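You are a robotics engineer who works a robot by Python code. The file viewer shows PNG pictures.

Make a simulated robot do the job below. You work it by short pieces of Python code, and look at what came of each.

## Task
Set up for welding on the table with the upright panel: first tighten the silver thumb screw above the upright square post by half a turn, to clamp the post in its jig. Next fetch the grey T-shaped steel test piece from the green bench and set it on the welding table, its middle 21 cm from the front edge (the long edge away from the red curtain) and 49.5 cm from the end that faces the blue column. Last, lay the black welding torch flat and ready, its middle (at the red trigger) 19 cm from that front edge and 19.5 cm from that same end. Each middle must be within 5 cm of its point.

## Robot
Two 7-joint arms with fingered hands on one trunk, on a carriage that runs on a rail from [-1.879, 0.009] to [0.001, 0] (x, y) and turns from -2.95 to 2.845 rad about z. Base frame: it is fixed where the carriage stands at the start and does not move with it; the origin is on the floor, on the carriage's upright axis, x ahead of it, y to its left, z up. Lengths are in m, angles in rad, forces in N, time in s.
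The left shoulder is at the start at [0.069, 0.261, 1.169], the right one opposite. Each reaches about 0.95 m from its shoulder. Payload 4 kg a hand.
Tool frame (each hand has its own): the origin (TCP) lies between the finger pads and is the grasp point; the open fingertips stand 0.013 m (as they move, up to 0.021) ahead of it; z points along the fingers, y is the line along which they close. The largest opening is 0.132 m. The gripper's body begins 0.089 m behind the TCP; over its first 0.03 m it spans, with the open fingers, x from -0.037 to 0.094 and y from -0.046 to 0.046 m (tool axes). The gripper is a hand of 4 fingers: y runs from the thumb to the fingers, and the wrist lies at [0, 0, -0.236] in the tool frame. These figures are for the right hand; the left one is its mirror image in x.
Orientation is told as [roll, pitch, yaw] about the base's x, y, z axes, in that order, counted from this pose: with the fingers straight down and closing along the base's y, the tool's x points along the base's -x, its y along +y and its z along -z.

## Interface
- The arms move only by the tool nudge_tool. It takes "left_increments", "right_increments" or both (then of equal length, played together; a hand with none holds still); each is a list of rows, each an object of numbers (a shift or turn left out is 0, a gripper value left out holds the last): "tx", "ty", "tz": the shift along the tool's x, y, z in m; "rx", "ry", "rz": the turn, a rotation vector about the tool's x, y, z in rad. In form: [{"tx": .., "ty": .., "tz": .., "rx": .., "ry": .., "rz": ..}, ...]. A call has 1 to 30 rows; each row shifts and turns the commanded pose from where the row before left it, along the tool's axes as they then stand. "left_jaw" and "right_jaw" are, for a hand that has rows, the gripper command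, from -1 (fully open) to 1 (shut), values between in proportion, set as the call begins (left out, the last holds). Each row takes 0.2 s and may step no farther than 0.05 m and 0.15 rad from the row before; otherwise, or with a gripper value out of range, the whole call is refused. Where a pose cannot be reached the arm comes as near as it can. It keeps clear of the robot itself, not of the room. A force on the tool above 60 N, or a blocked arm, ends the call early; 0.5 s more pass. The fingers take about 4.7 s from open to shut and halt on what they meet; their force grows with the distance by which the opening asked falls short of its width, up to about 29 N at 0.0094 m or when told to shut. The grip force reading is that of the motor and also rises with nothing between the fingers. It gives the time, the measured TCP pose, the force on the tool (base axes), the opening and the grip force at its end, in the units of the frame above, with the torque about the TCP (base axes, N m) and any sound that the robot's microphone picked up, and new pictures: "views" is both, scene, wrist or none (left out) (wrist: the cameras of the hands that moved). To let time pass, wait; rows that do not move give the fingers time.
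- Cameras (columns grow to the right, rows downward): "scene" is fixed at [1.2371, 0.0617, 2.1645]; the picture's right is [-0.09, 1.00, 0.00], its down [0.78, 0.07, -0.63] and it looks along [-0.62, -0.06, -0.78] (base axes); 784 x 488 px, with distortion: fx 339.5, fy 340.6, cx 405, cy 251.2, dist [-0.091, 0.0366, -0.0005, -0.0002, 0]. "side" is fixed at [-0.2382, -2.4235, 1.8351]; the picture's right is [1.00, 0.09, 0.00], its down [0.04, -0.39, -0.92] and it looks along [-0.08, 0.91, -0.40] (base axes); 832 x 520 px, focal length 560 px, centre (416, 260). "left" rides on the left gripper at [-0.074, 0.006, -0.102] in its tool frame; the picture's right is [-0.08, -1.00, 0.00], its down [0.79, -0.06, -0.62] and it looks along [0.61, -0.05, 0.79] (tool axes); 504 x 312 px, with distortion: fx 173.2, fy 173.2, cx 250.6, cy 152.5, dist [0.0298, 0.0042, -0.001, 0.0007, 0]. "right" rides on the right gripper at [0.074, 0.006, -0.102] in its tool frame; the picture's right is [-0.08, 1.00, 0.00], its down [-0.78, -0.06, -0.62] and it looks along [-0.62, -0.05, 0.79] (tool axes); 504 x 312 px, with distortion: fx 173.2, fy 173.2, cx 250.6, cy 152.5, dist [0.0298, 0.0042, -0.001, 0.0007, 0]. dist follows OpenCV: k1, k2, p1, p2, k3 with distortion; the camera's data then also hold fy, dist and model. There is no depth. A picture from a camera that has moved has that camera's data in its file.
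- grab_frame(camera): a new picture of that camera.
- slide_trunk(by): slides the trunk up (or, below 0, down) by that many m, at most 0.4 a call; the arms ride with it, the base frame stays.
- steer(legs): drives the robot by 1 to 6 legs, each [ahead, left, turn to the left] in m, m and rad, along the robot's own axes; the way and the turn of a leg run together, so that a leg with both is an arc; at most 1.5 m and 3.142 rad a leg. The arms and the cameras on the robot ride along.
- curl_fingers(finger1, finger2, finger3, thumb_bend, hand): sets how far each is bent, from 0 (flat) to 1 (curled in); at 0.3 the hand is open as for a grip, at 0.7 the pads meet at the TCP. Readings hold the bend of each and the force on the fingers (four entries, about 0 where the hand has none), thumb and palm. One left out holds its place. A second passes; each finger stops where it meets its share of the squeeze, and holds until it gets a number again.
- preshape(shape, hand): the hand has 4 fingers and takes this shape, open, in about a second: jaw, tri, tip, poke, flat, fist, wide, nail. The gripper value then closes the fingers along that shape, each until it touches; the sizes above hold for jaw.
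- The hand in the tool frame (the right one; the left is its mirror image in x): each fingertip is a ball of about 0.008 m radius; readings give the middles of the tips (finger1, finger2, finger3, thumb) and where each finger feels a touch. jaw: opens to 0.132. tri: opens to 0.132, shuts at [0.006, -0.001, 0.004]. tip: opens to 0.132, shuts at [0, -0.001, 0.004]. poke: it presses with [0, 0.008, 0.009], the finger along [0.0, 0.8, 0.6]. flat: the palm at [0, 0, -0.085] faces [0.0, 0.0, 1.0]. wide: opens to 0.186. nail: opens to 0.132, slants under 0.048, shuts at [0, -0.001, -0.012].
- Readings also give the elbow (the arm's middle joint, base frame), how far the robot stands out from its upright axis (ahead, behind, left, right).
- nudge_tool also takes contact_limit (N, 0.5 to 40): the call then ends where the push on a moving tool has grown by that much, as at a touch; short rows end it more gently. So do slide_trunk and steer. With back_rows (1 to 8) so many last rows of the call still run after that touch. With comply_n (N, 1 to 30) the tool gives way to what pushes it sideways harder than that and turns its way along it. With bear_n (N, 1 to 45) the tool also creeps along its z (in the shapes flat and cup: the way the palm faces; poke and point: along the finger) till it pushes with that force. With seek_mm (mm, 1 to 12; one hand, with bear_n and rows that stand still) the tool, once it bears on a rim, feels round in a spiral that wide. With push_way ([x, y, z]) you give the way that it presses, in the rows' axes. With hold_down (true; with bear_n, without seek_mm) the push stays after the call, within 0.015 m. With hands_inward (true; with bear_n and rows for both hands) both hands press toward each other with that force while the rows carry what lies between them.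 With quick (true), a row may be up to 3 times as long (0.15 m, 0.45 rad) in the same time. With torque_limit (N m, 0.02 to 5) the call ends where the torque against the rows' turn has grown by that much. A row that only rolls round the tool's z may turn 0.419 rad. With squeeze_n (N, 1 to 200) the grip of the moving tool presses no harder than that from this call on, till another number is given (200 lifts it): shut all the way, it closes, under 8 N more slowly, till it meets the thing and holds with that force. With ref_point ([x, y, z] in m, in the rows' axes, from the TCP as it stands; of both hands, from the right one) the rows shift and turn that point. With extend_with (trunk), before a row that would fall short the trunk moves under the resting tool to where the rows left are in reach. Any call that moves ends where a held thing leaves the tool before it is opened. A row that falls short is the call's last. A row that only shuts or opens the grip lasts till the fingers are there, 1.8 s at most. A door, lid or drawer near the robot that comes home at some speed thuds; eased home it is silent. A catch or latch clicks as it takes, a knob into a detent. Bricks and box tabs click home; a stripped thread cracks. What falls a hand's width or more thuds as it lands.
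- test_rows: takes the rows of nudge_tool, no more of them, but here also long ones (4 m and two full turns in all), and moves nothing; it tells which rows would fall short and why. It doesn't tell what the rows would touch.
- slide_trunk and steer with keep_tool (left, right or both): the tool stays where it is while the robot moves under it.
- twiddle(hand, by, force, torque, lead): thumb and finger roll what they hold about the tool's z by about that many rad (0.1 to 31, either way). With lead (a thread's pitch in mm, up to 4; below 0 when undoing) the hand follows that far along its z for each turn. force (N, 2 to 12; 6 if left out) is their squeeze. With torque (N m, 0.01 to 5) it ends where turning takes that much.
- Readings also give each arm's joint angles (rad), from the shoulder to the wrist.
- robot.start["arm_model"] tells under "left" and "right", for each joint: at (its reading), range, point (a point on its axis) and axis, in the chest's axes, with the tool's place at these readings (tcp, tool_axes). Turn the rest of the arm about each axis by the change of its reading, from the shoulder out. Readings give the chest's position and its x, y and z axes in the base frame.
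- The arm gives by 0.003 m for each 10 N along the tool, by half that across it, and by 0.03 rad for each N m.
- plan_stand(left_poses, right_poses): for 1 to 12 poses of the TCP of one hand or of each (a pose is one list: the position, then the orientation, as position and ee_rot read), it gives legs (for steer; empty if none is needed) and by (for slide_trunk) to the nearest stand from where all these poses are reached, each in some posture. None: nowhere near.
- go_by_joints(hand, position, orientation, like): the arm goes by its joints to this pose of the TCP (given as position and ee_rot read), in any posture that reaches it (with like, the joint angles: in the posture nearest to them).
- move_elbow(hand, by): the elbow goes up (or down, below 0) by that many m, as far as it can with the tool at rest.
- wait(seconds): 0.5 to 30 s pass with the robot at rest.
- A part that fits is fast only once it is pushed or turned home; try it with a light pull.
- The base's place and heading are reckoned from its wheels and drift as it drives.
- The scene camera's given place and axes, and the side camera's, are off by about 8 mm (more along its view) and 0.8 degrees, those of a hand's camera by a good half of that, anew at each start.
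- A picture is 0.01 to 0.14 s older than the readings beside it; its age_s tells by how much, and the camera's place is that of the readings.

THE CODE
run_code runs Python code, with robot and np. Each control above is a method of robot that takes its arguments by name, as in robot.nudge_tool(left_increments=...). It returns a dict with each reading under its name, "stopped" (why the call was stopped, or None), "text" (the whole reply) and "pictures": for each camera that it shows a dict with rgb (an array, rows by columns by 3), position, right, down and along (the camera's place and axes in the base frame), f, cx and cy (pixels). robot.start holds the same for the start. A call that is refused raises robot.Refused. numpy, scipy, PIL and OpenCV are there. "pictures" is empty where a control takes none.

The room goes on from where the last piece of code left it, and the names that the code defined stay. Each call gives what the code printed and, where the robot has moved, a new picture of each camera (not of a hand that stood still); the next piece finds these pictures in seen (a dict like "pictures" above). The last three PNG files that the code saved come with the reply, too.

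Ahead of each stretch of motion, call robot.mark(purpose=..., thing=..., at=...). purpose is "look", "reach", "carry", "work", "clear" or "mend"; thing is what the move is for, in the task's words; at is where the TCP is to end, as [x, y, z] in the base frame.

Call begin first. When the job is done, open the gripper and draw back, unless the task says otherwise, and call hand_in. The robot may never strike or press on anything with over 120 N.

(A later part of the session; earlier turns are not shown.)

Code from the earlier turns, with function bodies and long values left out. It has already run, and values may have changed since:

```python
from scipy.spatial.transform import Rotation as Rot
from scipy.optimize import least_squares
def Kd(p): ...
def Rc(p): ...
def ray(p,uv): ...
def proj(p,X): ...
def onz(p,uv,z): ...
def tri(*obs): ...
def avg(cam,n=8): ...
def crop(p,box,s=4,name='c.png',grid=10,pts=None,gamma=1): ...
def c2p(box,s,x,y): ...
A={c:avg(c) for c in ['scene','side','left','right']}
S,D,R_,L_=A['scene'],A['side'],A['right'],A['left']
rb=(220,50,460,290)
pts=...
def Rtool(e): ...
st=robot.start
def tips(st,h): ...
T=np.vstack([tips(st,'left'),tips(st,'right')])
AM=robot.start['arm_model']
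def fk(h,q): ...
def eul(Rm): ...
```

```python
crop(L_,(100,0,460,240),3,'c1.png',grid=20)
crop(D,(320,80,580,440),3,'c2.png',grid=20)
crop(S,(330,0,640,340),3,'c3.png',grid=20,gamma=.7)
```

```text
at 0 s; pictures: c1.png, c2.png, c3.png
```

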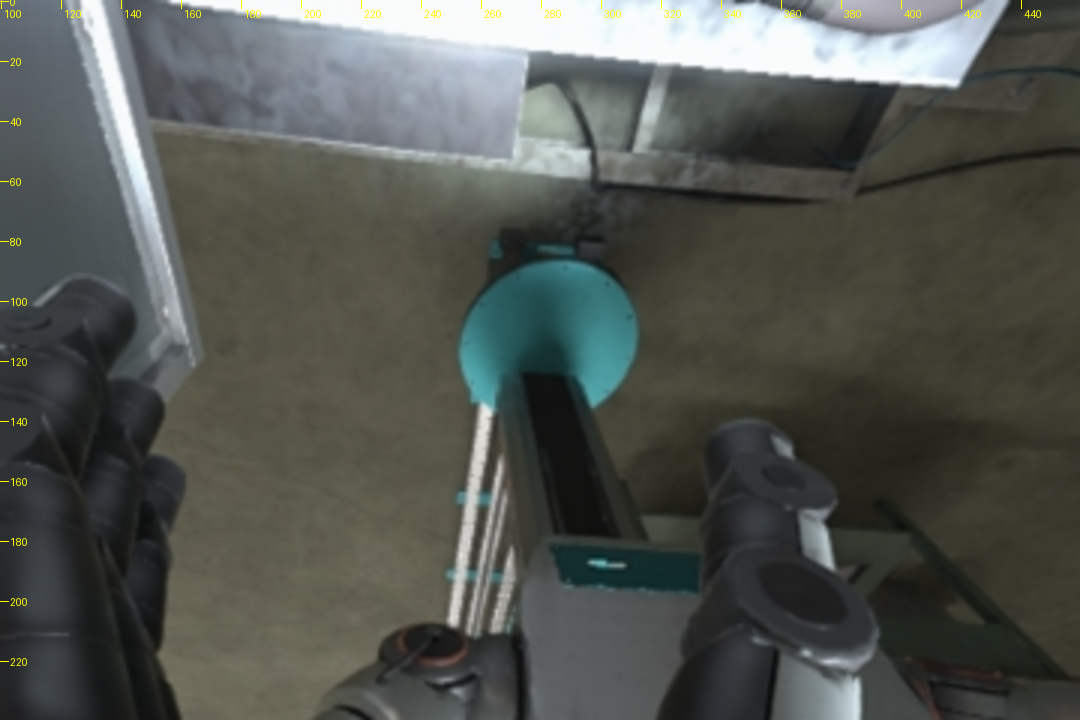

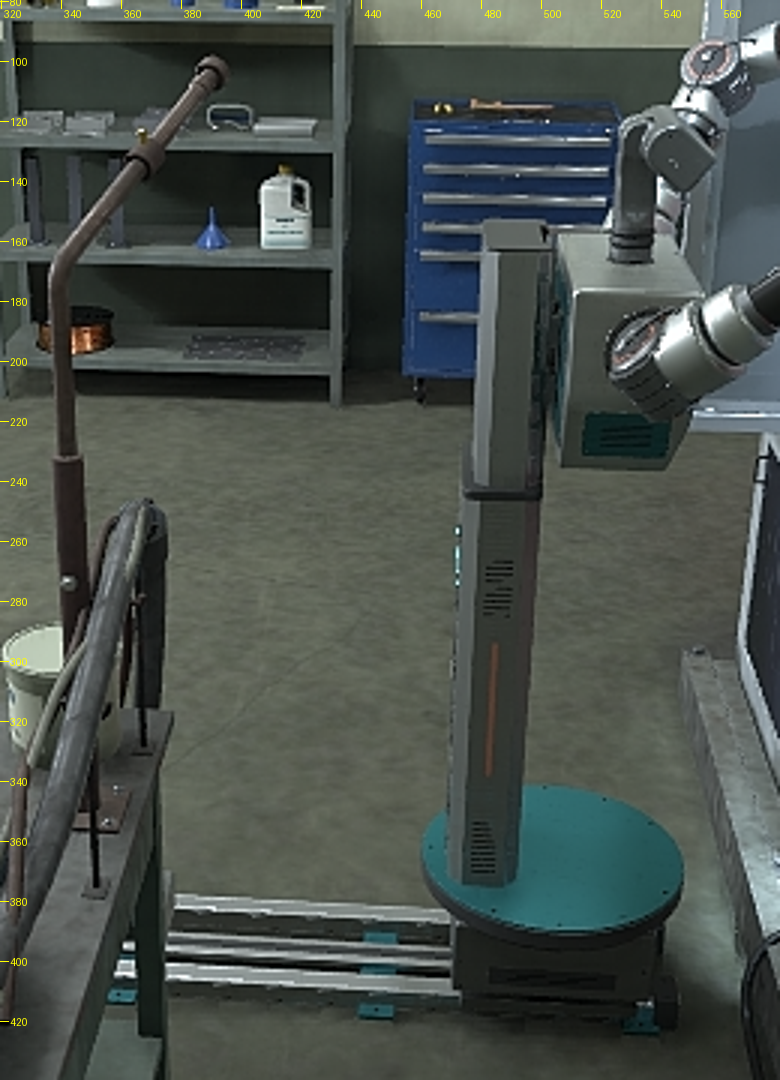

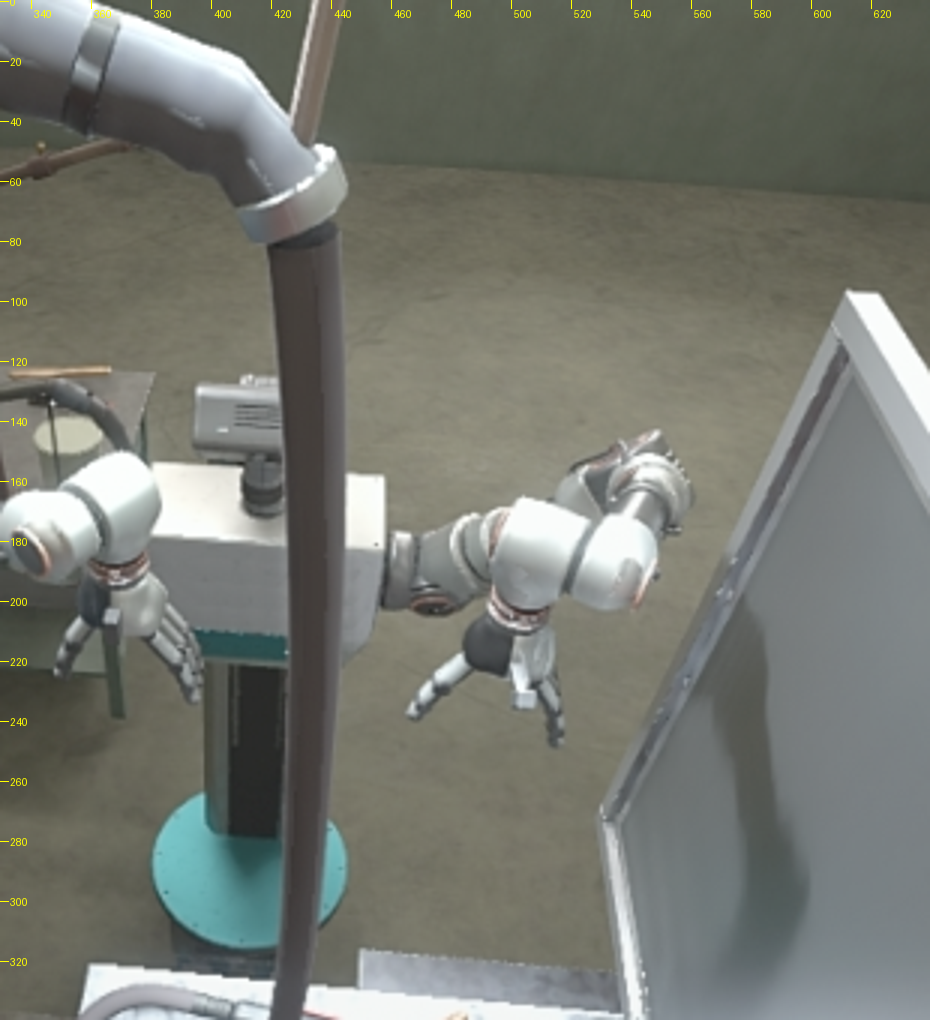

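```python
for k in A: A[k]['cam']=k
def corr(p,d):
    q=dict(p); Rm=Rc(p); U,_,Vt=np.linalg.svd(Rm); Rm=U@Vt
    q['position']=np.array(p['position'])+Rm.T@d[:3]
    Rn=Rot.from_rotvec(d[3:6]).as_matrix()@Rm
    q['right'],q['down'],q['along']=Rn; return q
OBS=dict(pts)
OBS['corner']=pts['corner']+[(L_,(419.3,28.3))]
OBS['cab']=[(S,(449.3,316)),(D,(600.5,261.5)),(L_,(270.5,52))]
OBS['panel top']=[(S,(612,96.5)),(D,(557,52))]
OBS['panel bot']=[(S,(529,272)),(L_,(167,118))]
OBS['pipe nip']=[(S,(343,48.5)),(D,(366.7,124))]
OBS['pipe sleeve']=[(S,(318,102.3)),(D,(342.5,232))]
del OBS['far corner']
KN=[(S,(349.2,223.2),T[7]),(S,(466.8,237.3),T[3]),(S,(394,232),T[6]),(S,(514.8,246.3),T[0]),(D,(646,160.5),T[7])]
CAMS=['scene','side','left','right']
def BA(verbose=True):
    names=list(OBS); X0=np.concatenate([np.zeros(24)]+[tri(*OBS[n])[0] for n in names])
    def res(x):
        dd={c:x[6*i:6*i+6] for i,c in enumerate(CAMS)}; r=[]
        for c in CAMS:
            k=1 if c in('scene','side') else .55
            r+=list(dd[c][:3]/(np.array([.005,.005,.008])*k))+list(dd[c][3:]/(0.008*k))
        for j,n in enumerate(names):
            X=x[24+3*j:27+3*j]
            for p,uv in OBS[n]: r+=list((proj(corr(p,dd[p['cam']]),X)-uv)/0.7)
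        for p,uv,X in KN: r+=list((proj(corr(p,dd[p['cam']]),X)-uv)/0.8)
        return np.array(r)
    s=least_squares(res,X0,loss='soft_l1')
    global DD,XP
    DD={c:s.x[6*i:6*i+6] for i,c in enumerate(CAMS)}
    XP={n:s.x[24+3*j:27+3*j] for j,n in enumerate(names)}
    cov=np.sqrt(np.diag(np.linalg.inv(s.jac.T@s.jac)))
    if verbose:
        for c in CAMS: print(c,DD[c])
        for j,n in enumerate(names): print(n,XP[n],cov[24+3*j:27+3*j],[np.round(proj(corr(p,DD[p['cam']]),XP[n])-uv,1).tolist() for p,uv in OBS[n]])
        print([np.round(proj(corr(p,DD[p['cam']]),X)-uv,1).tolist() for p,uv,X in KN])
BA()
C=lambda p:corr(p,DD[p['cam']])
zt=XP['corner'][2]
print('edges',onz(C(S),(537,337.5),zt),onz(C(D),(606.5,225),zt),onz(C(S),(335.5,439),zt),onz(C(R_),(247.7,201.3),zt),onz(C(D),(715,289.3),zt))
# hose: match scene ray to side curve
def curve_tri(pa,uv,pb,poly):
    poly=np.array(poly,float);best=None
    for i in range(len(poly)-1):
        for t in np.linspace(0,1,40):
            X,e=tri((pa,uv),(pb,poly[i]*(1-t)+poly[i+1]*t)); n=np.linalg.norm(e)
            if best is None or n<best[0]: best=(n,X)
    return best
for uv in [(431,85),(434,170),(432,250),(426,330),(419,365)]:
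    print(uv,curve_tri(C(S),uv,C(D),[(748,-80),(733,0),(718,80),(705,160),(699,200),(696,240),(697,275)]))
print('pipe tip',tri((C(S),(372,47)),(C(D),(380,116))))
```

```text
scene [ 0.0028 -0.0024  0.0049 -0.0001  0.001   0.0076]
side [-0.0007  0.0002  0.0027 -0.0025 -0.0053 -0.0005]
left [-0.0007 -0.0001  0.0013  0.0008  0.      0.0044]
right [-0.0037 -0.0008 -0.0012 -0.0022  0.0044 -0.0008]
corner [ 0.557  -0.2042  0.7958] [0.0029 0.0036 0.0044] [[-0.8, 0.2], [-0.7, -0.6], [-0.1, -0.3], [-0.2, -0.5]]
nozzle [0.5919 0.3485 0.8125] [0.0032 0.004  0.0051] [[-0.1, -0.2], [0.5, 0.4], [0.2, -0.1]]
pin top [1.0134 0.0169 1.232 ] [0.003  0.0029 0.0035] [[0.1, 0.2], [-0.3, -0.1], [-0.2, 0.1]]
wing [1.0106 0.2503 1.1815] [0.0032 0.0034 0.0049] [[0.2, -0.3], [0.5, 0.3]]
brass [0.6445 0.186  0.8065] [0.0033 0.0039 0.0065] [[0.5, -0.2], [-0.4, 0.1]]
bench c1 [-1.2375 -0.365   0.6839] [0.008  0.0088 0.0092] [[-0.0, 0.0], [-0.0, -0.0]]
pipe knee [-0.6448 -0.6337  1.379 ] [0.0045 0.0067 0.005 ] [[-0.0, 0.1], [-0.0, -0.0]]
bottle top [-0.7225 -1.3695  0.9106] [0.0054 0.0075 0.0073] [[-0.0, 0.0], [-0.0, -0.0]]
T top far [-1.2315 -1.0009  0.7378] [0.0082 0.0085 0.0092] [[0.0, -0.0], [0.0, 0.0]]
T top near [-1.0955 -1.0554  0.7365] [0.0075 0.0083 0.009 ] [[0.2, -0.7], [0.1, 0.2]]
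brush end [-1.1704 -0.4699  0.7257] [0.0076 0.0086 0.009 ] [[-0.1, 0.6], [-0.1, -0.2]]
cab [0.4599 0.2051 0.7322] [0.0037 0.0033 0.0051] [[0.2, 0.4], [0.7, 0.0], [0.0, 0.8]]
panel top [0.203  0.5919 1.6911] [0.0052 0.0042 0.004 ] [[-0.0, 0.2], [-0.1, -0.3]]
panel bot [0.2002 0.5976 0.7805] [0.0211 0.0147 0.032 ] [[0.0, -0.0], [0.0, -0.0]]
pipe nip [-0.5864 -0.4277  1.4947] [0.0045 0.0062 0.0049] [[0.0, -0.2], [0.0, 0.1]]
pipe sleeve [-0.6466 -0.6377  1.1625] [0.0046 0.0067 0.0054] [[-0.0, 0.1], [-0.0, -0.0]]
[[0.7, 0.1], [1.0, -0.4], [-1.1, -0.0], [-0.9, -0.1], [-0.4, 0.4]]
edges [0.5629 0.5833 0.7958] [0.5593 0.5772 0.7958] [ 1.0379 -0.2038  0.7958] [ 1.2588 -0.2083  0.7958] [ 0.8327 -0.2053  0.7958]
(431, 85) (np.float64(0.31622776601683794), array([0.7732, 0.0558, 1.9505]))
(434, 170) (np.float64(0.5830951894845301), array([0.7806, 0.0691, 1.8131]))
(432, 250) (np.float64(0.1), array([0.7889, 0.0793, 1.6182]))
(426, 330) (np.float64(0.3872983346207417), array([0.8046, 0.0854, 1.2779]))
(419, 365) (np.float64(0.14142135623730953), array([0.8186, 0.0759, 1.0378]))
pipe tip (array([-0.5637, -0.2739,  1.5062]), [array([-0.1,  1.6]), array([-0.7, -1.8])])
at 0 s; pictures: none, as the robot has not moved
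```

```python
Rz=lambda a:Rot.from_euler('z',a).as_matrix()
Ry=lambda a:Rot.from_euler('y',a).as_matrix()
Rx=lambda a:Rot.from_euler('x',a).as_matrix()
DOWN=np.diag([-1,1,-1.])
def ik(h,q0,p,Rm,base,it=200):
    # base=(x,y,heading,chest z)
    c=np.array([base[0],base[1],base[3]]);B=Rz(base[2])
    p=B.T@(np.array(p)-c);Rm=B.T@Rm;q=np.array(q0,float);rg=np.array(AM[h]['range'])
    for i in range(it):
        x,Rr,P,AX=fk(h,q)
        e=np.r_[p-x,.3*Rot.from_matrix(Rm@Rr.T).as_rotvec()]
        if np.linalg.norm(e)<1e-4 and i>3: break
        J=np.vstack([np.cross(AX,x-P).T,.3*AX.T])
        Jp=J.T@np.linalg.inv(J@J.T+1e-4*np.eye(6))
        g=np.clip(rg[:,0]+.3-q,0,None)-np.clip(q-rg[:,1]+.3,0,None)
        dq=Jp@e+(np.eye(7)-Jp@J)@g*(.2 if i<20 else 0)
        dq*=min(1,.2/max(np.abs(dq).max(),1e-9))
        q=np.clip(q+dq,rg[:,0],rg[:,1])
    return q,np.linalg.norm(e),(P@B.T+c)
W=np.array([1.0106,0.2503,1.178])
def tiltR(t,az): return Rz(az)@Ry(-t)@Rz(-az)
for y0 in (-np.pi/2,np.pi/2):
    q=np.array(AM['left']['at']);p0=np.array([.4845,.2775,1.33])
    print('yaw',y0)
    for s in np.linspace(0,1,11):
        q,e,P=ik('left',q,p0,DOWN,(0,0,0,1.169+.2*s))
    print('trunk',q,e,P[3])
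    for s in np.linspace(0,1,11):
        q,e,P=ik('left',q,p0,DOWN,(0,0,-1.06*s,1.369))
        if round(s*10)%3==1: print('turn',q,round(e,4),P[3])
    for s in np.linspace(0,1,21):
        q,e,P=ik('left',q,p0+(W-p0)*s,tiltR(.36*s,.24)@Rz(y0*s)@DOWN,(0,0,-1.06,1.369))
        if round(s*20)%5==0: print('go',q,round(e,4),P[3])
    for s in np.linspace(0,1,11):
        q,e,P=ik('left',q,W,tiltR(.36,.24)@Rz(y0-np.pi*s)@DOWN,(0,0,-1.06,1.369))
    print('end',q,e,P[3])
print('wing ends',onz(C(S),(472.8,420.3),1.185),onz(C(S),(487.2,421.7),1.185))
for v,u in [(171.7,731.5),(177,731.3),(180.5,731),(184.5,730),(188,729.5)]:
    o,d=ray(C(D),(u,v));print(o+d*(.25-o[1])/d[1])
```

```text
yaw -1.5707963267948966
trunk [-0.6552  2.3257  0.843   1.7457 -0.9994  1.5017 -0.8867] 4.644685620117519e-06 [0.2524 0.5164 1.5723]
turn [-0.563   2.1717  0.7963  1.8281 -1.0539  1.5703 -0.8206] 0.0 [0.2684 0.5303 1.5511]
turn [ 0.1701  1.653   0.3721  2.0171 -1.2379  2.0071 -0.6162] 0.0029 [0.3433 0.5378 1.4152]
turn [-1.1519  1.143   2.1677  2.0711 -1.2022  2.0071 -0.6456] 0.173 [0.3708 0.4886 1.3318]
turn [-1.1519  0.52    2.3081  1.999  -1.2509  2.0071 -1.0104] 0.1948 [0.2975 0.4229 1.2614]
go [-1.1519  0.52    2.3081  1.999  -1.2509  2.0071 -1.0104] 0.1948 [0.2975 0.4229 1.2614]
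go [-1.1519  0.7686  2.1051  1.8431 -1.6309  2.0071 -1.5104] 0.1276 [0.3903 0.4068 1.2823]
go [-1.1519  0.9645  1.8822  1.5831 -1.9472  2.0071 -2.0716] 0.0203 [0.458  0.3776 1.3014]
go [-0.961   1.1762  1.658   1.1967 -2.1782  1.8153 -2.6367] 0.0 [0.5258 0.3238 1.3057]
go [-1.0407  1.545   1.3356  0.4458 -1.8928  1.3274 -3.002 ] 0.0724 [0.5981 0.2301 1.3732]
end [-1.0459  1.5461  1.3393  0.443  -1.8906  1.3269 -0.1034] 1.882048907405842e-05 [0.5983 0.2298 1.3735]
yaw 1.5707963267948966
trunk [-0.6552  2.3257  0.843   1.7457 -0.9994  1.5017 -0.8867] 4.644685620117519e-06 [0.2524 0.5164 1.5723]
turn [-0.563   2.1717  0.7963  1.8281 -1.0539  1.5703 -0.8206] 0.0 [0.2684 0.5303 1.5511]
turn [ 0.1701  1.653   0.3721  2.0171 -1.2379  2.0071 -0.6162] 0.0029 [0.3433 0.5378 1.4152]
turn [-1.1519  1.143   2.1677  2.0711 -1.2022  2.0071 -0.6456] 0.173 [0.3708 0.4886 1.3318]
turn [-1.1519  0.52    2.3081  1.999  -1.2509  2.0071 -1.0104] 0.1948 [0.2975 0.4229 1.2614]
go [-1.1519  0.52    2.3081  1.999  -1.2509  2.0071 -1.0104] 0.1948 [0.2975 0.4229 1.2614]
go [-1.1519  0.7685  2.1052  1.8431 -1.6309  2.0071 -0.7251] 0.1276 [0.3903 0.4068 1.2823]
go [-1.1519  0.9644  1.8822  1.5831 -1.9472  2.0071 -0.5009] 0.0203 [0.458  0.3777 1.3014]
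go [-0.9292  1.1756  1.6485  1.1992 -2.1987  1.8273 -0.2882] 0.0 [0.5268 0.3219 1.3024]
go [-0.809   1.5429  1.1349  0.445  -1.9225  1.3345 -0.105 ] 0.0 [0.5983 0.2297 1.3719]
end [-0.9916  1.5444  1.2929  0.4462 -1.8991  1.3289 -3.002 ] 0.07251240931477426 [0.5981 0.2301 1.3729]
wing ends [1.0119 0.2298 1.185 ] [1.0123 0.2685 1.185 ]
[1.0031 0.25   1.1888]
[1.0076 0.25   1.1637]
[1.0098 0.25   1.147 ]
[1.0095 0.25   1.1277]
[1.0108 0.25   1.1108]
at 0 s; pictures: none, as the robot has not moved
```

```python
from scipy.spatial.transform import Slerp
from scipy.interpolate import CubicSpline, PchipInterpolator
ST=dict(robot.start)
def upd(r,show=None):
    global ST
    ST.update({k:v for k,v in r.items() if k!='pictures'})
    print('t',r.get('time'),'stopped',r['stopped'],'base',ST['robot x, y, heading'],'chest',ST['chest position'])
    for h in ([show] if isinstance(show,str) else (show or [])):
        print(' ',h,{k[len(h)+1:]:v for k,v in r.items() if k.startswith(h+'_')})
    ex=[l for l in r['text'].split('\n') if l.split(':')[0] not in robot.start]
    if ex: print(ex)
    return r
def pose(h): return np.array(ST[h+'_position']),Rtool(ST[h+'_ee_rot'])
def base(): 
    ax=np.array(ST['chest axes'][0]);c=ST['chest position']; return (c[0],c[1],np.arctan2(ax[1],ax[0]),c[2])
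def torows(poses):
    rows=[]
    for (p0,R0),(p1,R1) in zip(poses[:-1],poses[1:]):
        t=R0.T@(p1-p0);r=Rot.from_matrix(R0.T@R1).as_rotvec()
        rows.append(dict(zip(['tx','ty','tz','rx','ry','rz'],map(float,np.r_[t,r]))))
    return rows
def sample(f,ds=.04,da=.14,n=None):
    ss=np.linspace(0,1,201);ps=[f(s) for s in ss]
    c=np.r_[0,np.cumsum([max(np.linalg.norm(b[0]-a[0])/ds,Rot.from_matrix(a[1].T@b[1]).magnitude()/da,1e-9) for a,b in zip(ps[:-1],ps[1:])])]
    n=n or max(1,int(np.ceil(c[-1])))
    return [f(s) for s in np.interp(np.linspace(0,c[-1],n+1),c,ss)]
def way(wps,ds=.04,da=.14,n=None):
    P=np.array([w[0] for w in wps],float);Rs=Rot.from_matrix([w[1] for w in wps])
    d=[max(np.linalg.norm(P[i+1]-P[i])/ds,(Rs[i].inv()*Rs[i+1]).magnitude()/da,1e-3) for i in range(len(P)-1)]
    t=np.r_[0,np.cumsum(d)];t/=t[-1]
    sp=PchipInterpolator(t,P);sl=Slerp(t,Rs)
    return sample(lambda s:(sp(s),sl(min(max(s,0),1)).as_matrix()),ds,da,n)
def sim(h,poses,q=None,b=None,every=3):
    q=np.array(ST[h+'_joint angles'] if q is None else q);b=b or base()
    for i,(p,Rm) in enumerate(poses):
        q,e,P=ik(h,q,p,Rm,b)
        if every and (i%every==0 or i==len(poses)-1 or e>.002): print(i,np.round(p,3),np.round(q,2),round(e,4),'elb',np.round(P[3],2),'wr',np.round(P[5],2))
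    return q
pa=np.array([.4845,.2775,1.53]);pb=np.array([.80,.28,1.29])
f1=lambda s:(pa+(pb-pa)*s,tiltR(.35*s,.24)@Rz(3.4*s)@DOWN)
ps=sample(f1);print(len(ps))
q=sim('left',ps,b=(0,0,0,1.369))
for hd in np.linspace(0,-1.07,12):
    q,e,P=ik('left',q,*ps[-1],(0,0,hd,1.369));print(round(hd,2),np.round(q,2),round(e,4),P[3])
RG=tiltR(.35,.24)@Rz(-np.pi/2)@DOWN
ps2=way([ps[-1],(W-RG[:,2]*.06,RG)])
q=sim('left',ps2,q,(0,0,-1.07,1.369),1)
```

```text
26
0 [0.484 0.278 1.53 ] [-0.42  2.55  0.78  1.29 -0.74  1.85 -1.13] 0.0 elb [0.22 0.45 1.65] wr [0.48 0.28 1.77]
3 [0.522 0.278 1.501] [-0.48  2.57  0.77  1.28 -0.78  1.75 -0.74] 0.0 elb [0.24 0.45 1.65] wr [0.51 0.28 1.74]
6 [0.56  0.278 1.472] [-0.58  2.56  0.82  1.25 -0.86  1.69 -0.33] 0.0 elb [0.27 0.45 1.63] wr [0.54 0.27 1.71]
9 [0.598 0.278 1.444] [-0.69  2.56  0.9   1.2  -0.96  1.64  0.08] 0.0 elb [0.29 0.44 1.61] wr [0.57 0.27 1.68]
12 [0.636 0.279 1.415] [-0.82  2.57  1.02  1.14 -1.09  1.62  0.49] 0.0 elb [0.32 0.44 1.58] wr [0.6  0.27 1.65]
15 [0.674 0.279 1.386] [-0.99  2.57  1.22  1.06 -1.28  1.63  0.9 ] 0.002 elb [0.35 0.44 1.54] wr [0.63 0.27 1.62]
16 [0.686 0.279 1.376] [-1.05  2.57  1.31  1.03 -1.35  1.64  1.03] 0.0053 elb [0.36 0.44 1.52] wr [0.64 0.27 1.61]
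17 [0.699 0.279 1.367] [-1.11  2.57  1.38  1.   -1.42  1.64  1.15] 0.0109 elb [0.37 0.44 1.51] wr [0.64 0.28 1.6 ]
18 [0.712 0.279 1.357] [-1.15  2.57  1.44  0.96 -1.48  1.64  1.28] 0.0193 elb [0.37 0.44 1.5 ] wr [0.65 0.28 1.59]
19 [0.724 0.279 1.348] [-1.15  2.57  1.39  0.93 -1.46  1.59  1.4 ] 0.0312 elb [0.37 0.44 1.5 ] wr [0.66 0.29 1.58]
20 [0.737 0.28  1.338] [-1.15  2.57  1.35  0.9  -1.44  1.55  1.52] 0.0441 elb [0.37 0.44 1.5 ] wr [0.67 0.31 1.57]
21 [0.75  0.28  1.328] [-1.15  2.57  1.31  0.87 -1.42  1.51  1.64] 0.058 elb [0.37 0.44 1.5 ] wr [0.68 0.32 1.56]
22 [0.762 0.28  1.319] [-1.15  2.57  1.27  0.84 -1.4   1.46  1.76] 0.0729 elb [0.37 0.44 1.49] wr [0.68 0.33 1.56]
23 [0.775 0.28  1.309] [-1.15  2.57  1.23  0.81 -1.37  1.42  1.88] 0.0886 elb [0.37 0.44 1.49] wr [0.69 0.34 1.55]
24 [0.787 0.28  1.3  ] [-1.15  2.57  1.18  0.77 -1.34  1.38  2.  ] 0.1051 elb [0.37 0.44 1.49] wr [0.69 0.36 1.54]
25 [0.8  0.28 1.29] [-1.15  2.57  1.14  0.74 -1.31  1.33  2.11] 0.1224 elb [0.37 0.44 1.49] wr [0.7  0.37 1.54]
0.0 [-1.15  2.57  1.14  0.74 -1.31  1.33  2.11] 0.1224 [0.3749 0.4401 1.4905]
-0.1 [-1.15  2.57  1.12  0.85 -1.35  1.34  2.16] 0.0112 [0.4161 0.4018 1.4898]
-0.19 [-1.08  2.42  1.05  0.99 -1.38  1.34  2.22] 0.0 [0.4266 0.4135 1.4957]
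-0.29 [-0.98  2.26  0.97  1.11 -1.41  1.35  2.27] 0.0 [0.4337 0.4263 1.4964]
-0.39 [-0.87  2.1   0.92  1.21 -1.48  1.39  2.3 ] 0.0 [0.4405 0.4366 1.4878]
-0.49 [-0.75  1.93  0.88  1.3  -1.58  1.47  2.31] 0.0 [0.4478 0.4439 1.4675]
-0.58 [-0.59  1.75  0.86  1.37 -1.71  1.59  2.3 ] 0.0 [0.4573 0.4455 1.4313]
-0.68 [-0.41  1.55  0.9   1.43 -1.91  1.78  2.25] 0.0 [0.4722 0.4335 1.3754]
-0.78 [-0.33  1.36  1.09  1.49 -2.14  1.99  2.13] 0.0 [0.4912 0.4022 1.317 ]
-0.88 [-0.75  1.27  1.55  1.51 -2.15  2.01  2.09] 0.0001 [0.4904 0.3894 1.3091]
-0.97 [-0.98  1.15  1.81  1.52 -2.14  2.01  2.04] 0.0001 [0.4861 0.3764 1.3063]
-1.07 [-1.1   1.03  1.96  1.51 -2.14  2.01  1.98] 0.0001 [0.4813 0.3599 1.3033]
0 [0.8  0.28 1.29] [-1.1   1.03  1.96  1.51 -2.14  2.01  1.98] 0.0001 elb [0.48 0.36 1.3 ] wr [0.72 0.26 1.51]
1 [0.819 0.277 1.284] [-1.04  1.07  1.92  1.45 -2.2   1.99  2.09] 0.0 elb [0.49 0.35 1.3 ] wr [0.74 0.26 1.51]
2 [0.838 0.273 1.279] [-1.    1.1   1.88  1.4  -2.24  1.97  2.19] 0.0 elb [0.51 0.34 1.3 ] wr [0.76 0.25 1.5 ]
3 [0.857 0.27  1.273] [-0.96  1.14  1.84  1.33 -2.27  1.94  2.3 ] 0.0 elb [0.52 0.33 1.3 ] wr [0.78 0.25 1.5 ]
4 [0.876 0.266 1.268] [-0.93  1.18  1.8   1.26 -2.29  1.91  2.42] 0.0 elb [0.53 0.32 1.31] wr [0.8  0.25 1.49]
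5 [0.895 0.263 1.262] [-0.9   1.22  1.76  1.18 -2.31  1.86  2.53] 0.0 elb [0.54 0.31 1.31] wr [0.82 0.24 1.48]
6 [0.914 0.259 1.257] [-0.88  1.26  1.72  1.1  -2.32  1.82  2.64] 0.0 elb [0.55 0.3  1.32] wr [0.84 0.24 1.48]
7 [0.933 0.256 1.251] [-0.85  1.3   1.68  1.01 -2.33  1.77  2.75] 0.0 elb [0.56 0.29 1.33] wr [0.85 0.24 1.47]
8 [0.952 0.252 1.245] [-0.82  1.35  1.63  0.9  -2.33  1.71  2.86] 0.0 elb [0.57 0.27 1.34] wr [0.87 0.23 1.47]
9 [0.972 0.249 1.24 ] [-0.79  1.41  1.57  0.78 -2.32  1.65  2.96] 0.0 elb [0.58 0.26 1.35] wr [0.89 0.23 1.46]
10 [0.991 0.245 1.234] [-0.39  1.47  1.24  0.65 -2.4   1.61  3.  ] 0.01 elb [0.59 0.24 1.36] wr [0.91 0.23 1.46]
at 0 s; pictures: none, as the robot has not moved
```

```python
def ik_elb(h,q0,p,Rm,b,elb,w=.02):
    c=np.array([b[0],b[1],b[3]]);B=Rz(b[2]);rg=np.array(AM[h]['range'])
    def res(q):
        x,Rr,P,_=fk(h,q)
        return np.r_[B@x+c-p,.3*Rot.from_matrix(Rm@(B@Rr).T).as_rotvec(),w*(B@P[3]+c-elb)]
    s=least_squares(res,np.clip(q0,rg[:,0]+1e-3,rg[:,1]-1e-3),bounds=(rg[:,0],rg[:,1]))
    return s.x,np.linalg.norm(s.fun[:6]),fk(h,s.x)[2]@B.T+c
REF=np.array([-.010,-.001,.0045])
for hd in (-1.07,-1.15):
  for tl in (.33,.36):
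    RG=tiltR(tl,.25)@Rz(-np.pi/2)@DOWN
    for el in [(0.6,.3,1.38),(0.6,.25,1.5),(0.6,.15,1.55),(.62,.05,1.5),(.62,0,1.38)]:
        q,e,P=ik_elb('left',[-.5,1.8,0,.5,0,1.3,2.8],W-RG@REF,RG,(0,0,hd,1.38),el)
        print(hd,tl,np.round(q,2),round(e,4),np.round(P[3],3))
b=(0,0,-1.1,1.38)
p0=Rz(-1.1)@np.array([.4845,.2775,1.54])
PP=np.array([p0,[.57,.05,1.43],[.66,.24,1.36],[.80,.29,1.31]]);tt=np.r_[0,np.cumsum(np.linalg.norm(np.diff(PP,axis=0),axis=1))];sp=CubicSpline(tt/tt[-1],PP,bc_type='natural')
f1=lambda s:(sp(s),tiltR(.35*s,.25)@Rz(-1.1+4.3*s)@DOWN)
ps=sample(f1,da=.147);print(len(ps))
q=sim('left',ps,b=b)
print(min(np.linalg.norm(p[:2]-[.8,.085]) for p,_ in ps))
```

```text
-1.07 0.33 [-1.15  1.58  1.41  0.32 -1.83  1.32  2.96] 0.0001 [0.605 0.214 1.389]
-1.07 0.33 [-0.39  1.87 -1.03  0.52 -0.12  1.01  2.82] 0.0001 [0.604 0.197 1.453]
-1.07 0.33 [-0.71  2.01 -1.27  0.71  0.56  0.94  2.58] 0.0001 [0.614 0.15  1.475]
-1.07 0.33 [-1.08  2.11 -1.43  0.83  1.15  1.05  2.37] 0.0001 [0.628 0.096 1.454]
-1.07 0.33 [-0.31  1.6   0.38  0.3  -1.65  1.29  2.96] 0.0003 [0.606 0.212 1.394]
-1.07 0.36 [ 0.19  1.71 -0.7   0.43 -1.09  1.14  3.  ] 0.0001 [0.597 0.227 1.417]
-1.07 0.36 [-0.25  1.88 -1.04  0.58 -0.26  0.95  2.87] 0.0001 [0.599 0.206 1.46 ]
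-1.07 0.36 [-0.64  2.04 -1.27  0.78  0.52  0.86  2.57] 0.0001 [0.61  0.15  1.487]
-1.07 0.36 [-1.05  2.14 -1.42  0.91  1.16  0.99  2.33] 0.0 [0.626 0.087 1.463]
-1.07 0.36 [-1.15  2.16 -1.45  0.92  1.3   1.04  2.3 ] 0.0 [0.63  0.076 1.45 ]
-1.15 0.33 [ 2.23  1.67 -1.54  0.33 -2.26  1.39  2.9 ] 0.0001 [0.606 0.2   1.377]
-1.15 0.33 [-0.02  1.84 -1.4   0.5  -0.11  1.02  2.78] 0.0001 [0.605 0.187 1.448]
-1.15 0.33 [-0.47  1.94 -1.5   0.68  0.53  0.95  2.57] 0.0001 [0.615 0.144 1.471]
-1.15 0.33 [-0.94  2.   -1.55  0.81  1.12  1.05  2.36] 0.0001 [0.63  0.092 1.455]
-1.15 0.33 [ 1.24  1.66 -1.17  0.27 -1.63  1.29  2.91] 0.0003 [0.607 0.197 1.393]
-1.15 0.36 [ 1.69  1.71 -1.4   0.4  -1.88  1.31  2.97] 0.0001 [0.598 0.216 1.383]
-1.15 0.36 [ 0.12  1.86 -1.4   0.56 -0.27  0.96  2.83] 0.0001 [0.599 0.196 1.456]
-1.15 0.36 [-0.41  1.96 -1.49  0.76  0.48  0.87  2.56] 0.0001 [0.611 0.145 1.484]
-1.15 0.36 [-0.91  2.04 -1.53  0.89  1.13  0.98  2.31] 0.0 [0.629 0.083 1.464]
-1.15 0.36 [ 2.97  1.78 -1.7   0.54 -2.81  1.52  2.85] 0.0001 [0.604 0.198 1.332]
31
0 [ 0.467 -0.306  1.54 ] [-0.42  2.55  0.78  1.3  -0.74  1.85 -1.13] 0.0 elb [0.5  0.01 1.66] wr [ 0.47 -0.31  1.78]
3 [ 0.488 -0.238  1.519] [-0.26  2.41  0.68  1.52 -0.79  1.83 -0.69] 0.0 elb [0.52 0.08 1.65] wr [ 0.48 -0.24  1.76]
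6 [ 0.508 -0.169  1.498] [-0.04  2.29  0.5   1.69 -0.84  1.83 -0.3 ] 0.0 elb [0.52 0.14 1.64] wr [ 0.49 -0.17  1.73]
9 [ 0.528 -0.099  1.476] [ 0.25  2.22  0.24  1.83 -0.9   1.84  0.05] 0.0 elb [0.51 0.21 1.61] wr [ 0.5  -0.11  1.71]
12 [ 0.549 -0.028  1.454] [ 0.59  2.24 -0.1   1.93 -0.97  1.84  0.34] 0.0 elb [0.48 0.28 1.59] wr [ 0.52 -0.04  1.69]
15 [0.569 0.046 1.431] [ 0.87  2.36 -0.44  1.99 -1.04  1.81  0.55] 0.0 elb [0.43 0.34 1.57] wr [0.53 0.04 1.66]
18 [0.59  0.121 1.408] [ 1.09  2.46 -0.67  2.   -1.17  1.81  0.77] 0.0 elb [0.38 0.38 1.53] wr [0.54 0.11 1.64]
21 [0.619 0.19  1.383] [ 1.26  2.52 -0.84  1.94 -1.32  1.81  0.99] 0.0 elb [0.35 0.4  1.49] wr [0.56 0.18 1.61]
24 [0.663 0.242 1.359] [ 1.36  2.51 -0.96  1.83 -1.46  1.78  1.24] 0.0 elb [0.36 0.41 1.46] wr [0.6  0.23 1.59]
27 [0.726 0.272 1.334] [ 1.42  2.42 -1.05  1.66 -1.6   1.72  1.55] 0.0 elb [0.39 0.41 1.43] wr [0.65 0.25 1.56]
30 [0.8  0.29 1.31] [ 1.45  2.29 -1.11  1.44 -1.71  1.64  1.87] 0.0 elb [0.43 0.39 1.42] wr [0.72 0.27 1.53]
0.20037516924712825
at 0 s; pictures: none, as the robot has not moved
```

```python
robot.mark(purpose='reach',thing='silver thumb screw',at=[1.01,0.25,1.18])
r=upd(robot.slide_trunk(by=0.21))
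r=upd(robot.steer(legs=[[0,0,-1.1]]),['left','right'])
p0,R0=pose('left');y0=eul(R0)[2]
PP=np.array([p0,[.57,.05,1.43],[.66,.24,1.36],[.82,.28,1.30]]);tt=np.r_[0,np.cumsum(np.linalg.norm(np.diff(PP,axis=0),axis=1))];sp=CubicSpline(tt/tt[-1],PP,bc_type='natural')
f1=lambda s:(sp(s),tiltR(.35*s,.25)@Rz(4.3*s)@R0)
ps=sample(f1,n=30)
print(robot.test_rows(left_increments=torows(ps))['text'])
```

```text
t 3.2 stopped None base [-0.0014, 0.0025, -0.002] chest [-0.0007, -0.0001, 1.3787]
t 6.2 stopped None base [-0.0019, 0.0046, -1.1] chest [-0.0028, 0.0002, 1.379]
  left {'position': [0.4653, -0.309, 1.5407], 'ee_rot': [0.0, 0.0, -1.101], 'force': [-0.4, 0.0, -0.2], 'wrist_torque': [0.0, 0.01, 0.02], 'finger_gap': 0.1321, 'grasp_force': 0.2, 'shape': 'jaw', 'bend': [0.3, 0.3, 0.3, 0.3], 'finger forces': [0.0, 0.1, 0.1, 0.0, 0.0, 0.1], 'fingertips': [[-0.0229, 0.0736, 0.0052], [-0.0004, 0.0745, 0.005], [0.0231, 0.0747, 0.0046], [0.0001, -0.0757, 0.0035]], 'joint angles': [-0.415, 2.56, 0.766, 1.286, -0.73, 1.843, -1.14], 'elbow': [0.4983, 0.007, 1.6639]}
  right {'position': [0.1053, -0.4741, 1.5451], 'ee_rot': [0.002, 0.001, -1.103], 'force': [0.5, -0.4, -0.2], 'wrist_torque': [-0.01, -0.01, 0.01], 'finger_gap': 0.1317, 'grasp_force': 0.0, 'shape': 'jaw', 'bend': [0.3, 0.3, 0.3, 0.3], 'finger forces': [0.0, 0.0, 0.0, 0.0, 0.0, 0.1], 'fingertips': [[0.0225, 0.0747, 0.0052], [-0.0003, 0.0741, 0.0049], [-0.0227, 0.0741, 0.005], [0.0002, -0.0746, 0.0038]], 'joint angles': [2.337, 0.396, -1.642, 1.21, -0.955, 2.011, 2.501], 'elbow': [-0.1889, -0.4619, 1.6253]}
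every row is in reach
left fingertips at the last pose, as now bent (base frame): [[0.806, 0.206, 1.283], [0.828, 0.207, 1.291], [0.85, 0.208, 1.298], [0.818, 0.356, 1.302]]
at 6 s; pictures: scene, right, left, side
```

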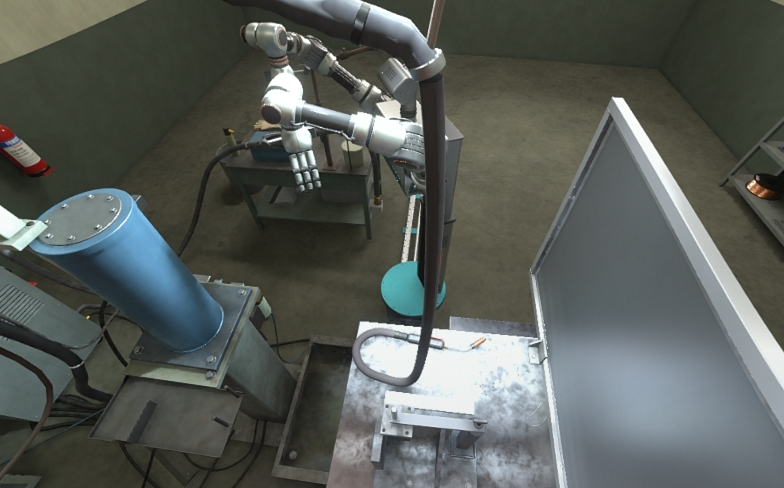

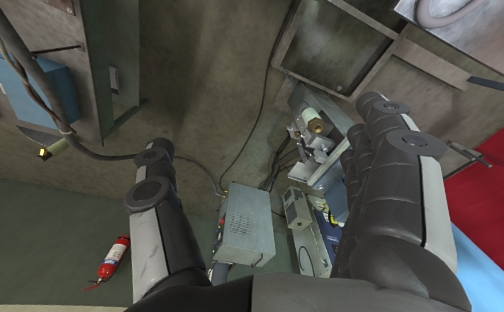

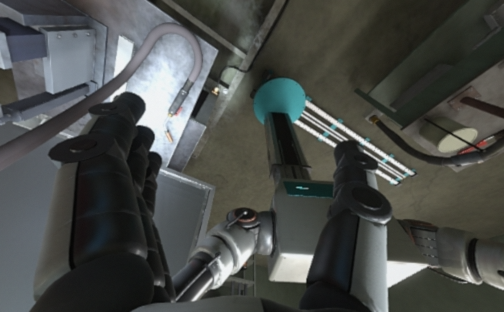

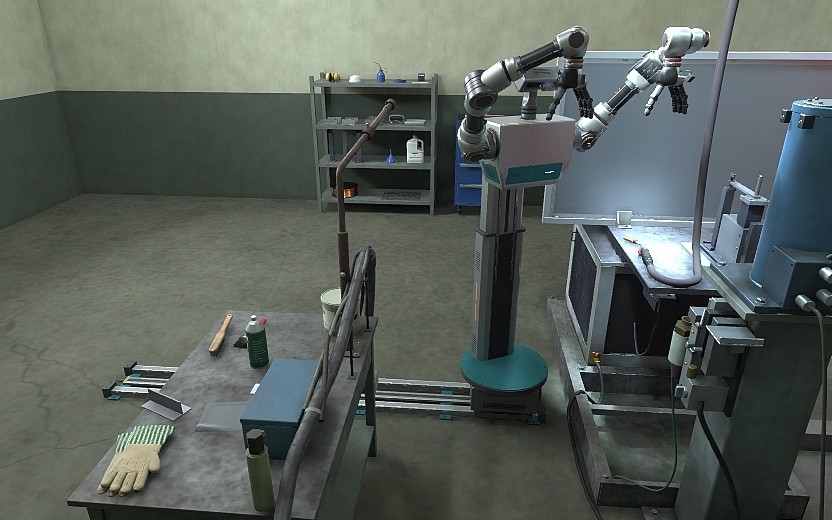

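```python
def snap(cams=('scene','side','left','right'),n=6):
    d={c:avg(c,n) for c in cams}
    for c in d: d[c]['cam']=c
    d['st']=dict(ST); return d
B1=snap()
r=upd(robot.preshape(shape='tri',hand='left'))
r=upd(robot.nudge_tool(left_increments=torows(ps),left_jaw=0.3),'left')
B2=snap(('scene','side','left'))
uv=proj(C(B2['left']),W);print(uv)
u,v=map(int,uv)
crop(B2['left'],(u-50,v-40,u+50,v+40),10,'c1.png',pts=uv)
```

```text
t 7.1 stopped None base [-0.0019, 0.0046, -1.098] chest [-0.0006, -0.0007, 1.3786]
t 13.6 stopped None base [-0.0018, 0.0045, -1.098] chest [-0.0004, 0.0002, 1.3789]
  left {'position': [0.8238, 0.281, 1.3006], 'ee_rot': [-0.073, 0.34, -3.095], 'force': [0.6, -0.2, -0.9], 'wrist_torque': [-0.03, 0.05, -0.01], 'finger_gap': 0.0459, 'grasp_force': 0.1, 'shape': 'tri', 'bend': [0.56, 0.56, 0.01, 0.56], 'finger forces': [0.0, 0.0, 0.0, 0.1, 0.1, 0.1], 'fingertips': [[-0.023, 0.0317, 0.0061], [0.0004, 0.0317, 0.0062], [0.0228, 0.1032, -0.0122], [-0.0002, -0.0334, 0.0042]], 'joint angles': [1.262, 2.272, -1.143, 1.372, -1.58, 1.485, 1.878], 'elbow': [0.4387, 0.3766, 1.4593]}
["left joints allow a turn about the tool's z of: [4.887, -1.047]"]
[220.2148 146.4768]
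at 14 s; pictures: scene, left, side, c1.png
```

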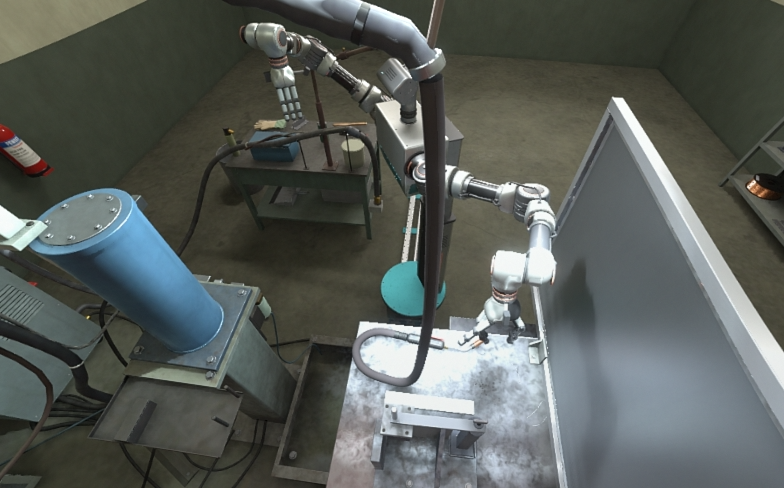

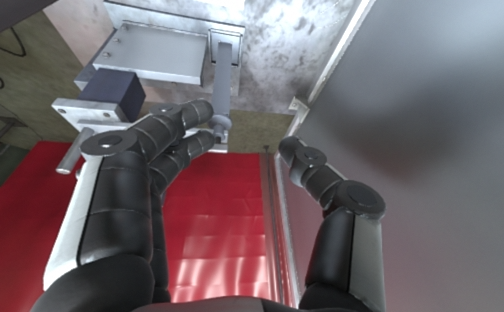

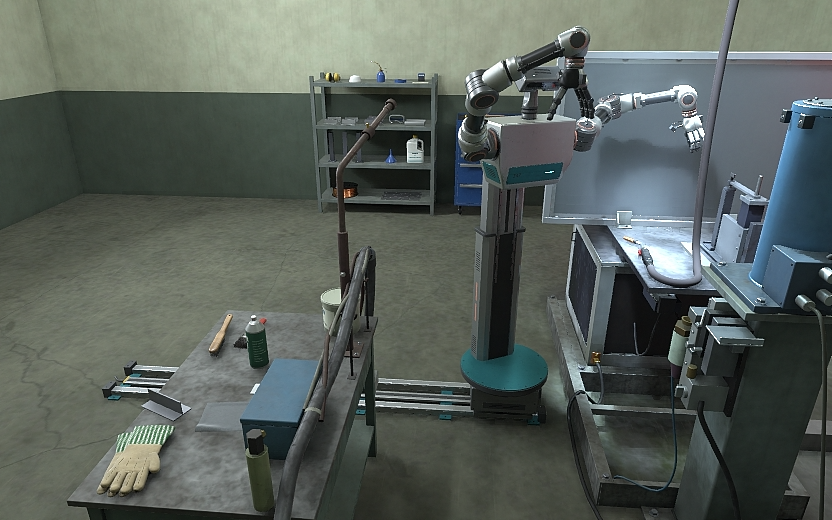

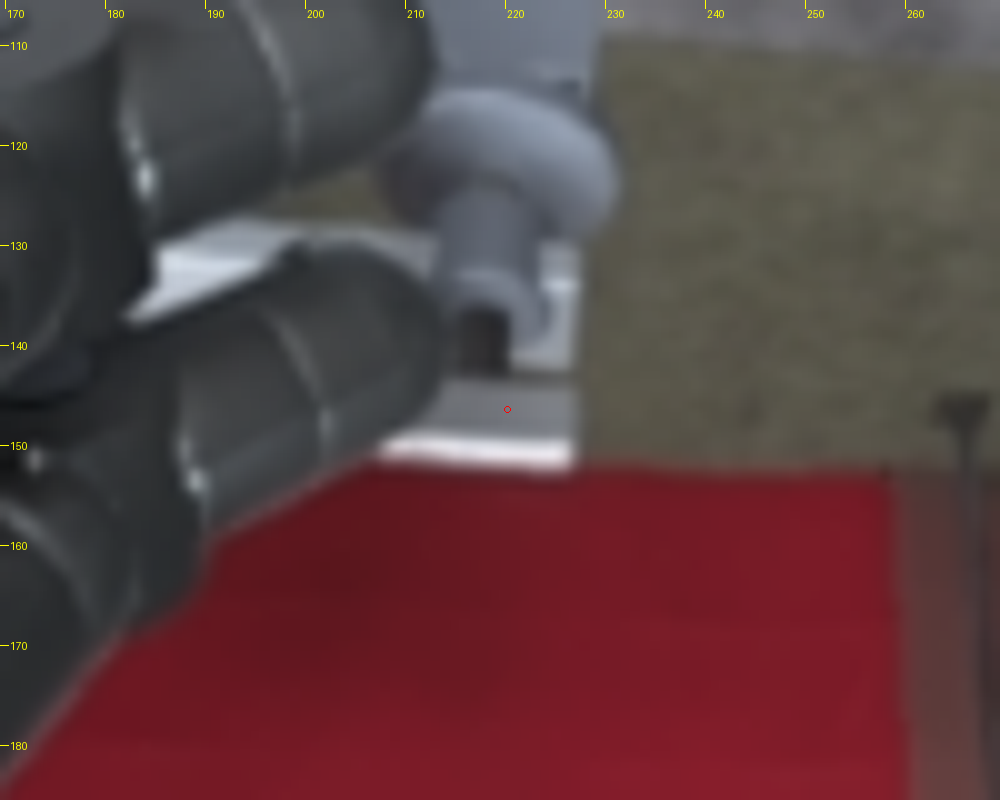

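```python
T2=tips(B2['st'],'left');T2r=tips(B2['st'],'right')
crop(B2['scene'],(450,290,540,360),12,'c1.png',pts=proj(C(S),T2))
crop(B2['side'],(540,80,720,170),7,'c2.png',pts=proj(C(D),np.vstack([T2,T2r])))
crop(B2['left'],(40,0,260,190),5,'c3.png',pts=proj(C(B2['left']),[XP['pin top'],XP['wing']]))
print(proj(C(S),T2),proj(C(D),np.vstack([T2,T2r])))
```

```text
[[484.2927 334.6684]
 [485.5321 340.9245]
 [460.3268 342.6396]
 [509.4403 339.883 ]] [[691.8278 150.2735]
 [697.0385 148.6515]
 [708.5913 147.6809]
 [690.8852 144.4376]
 [583.1183 113.6491]
 [587.2046 114.5304]
 [591.4326 115.5237]
 [550.053  116.8439]]
at 14 s; pictures: c1.png, c2.png, c3.png
```

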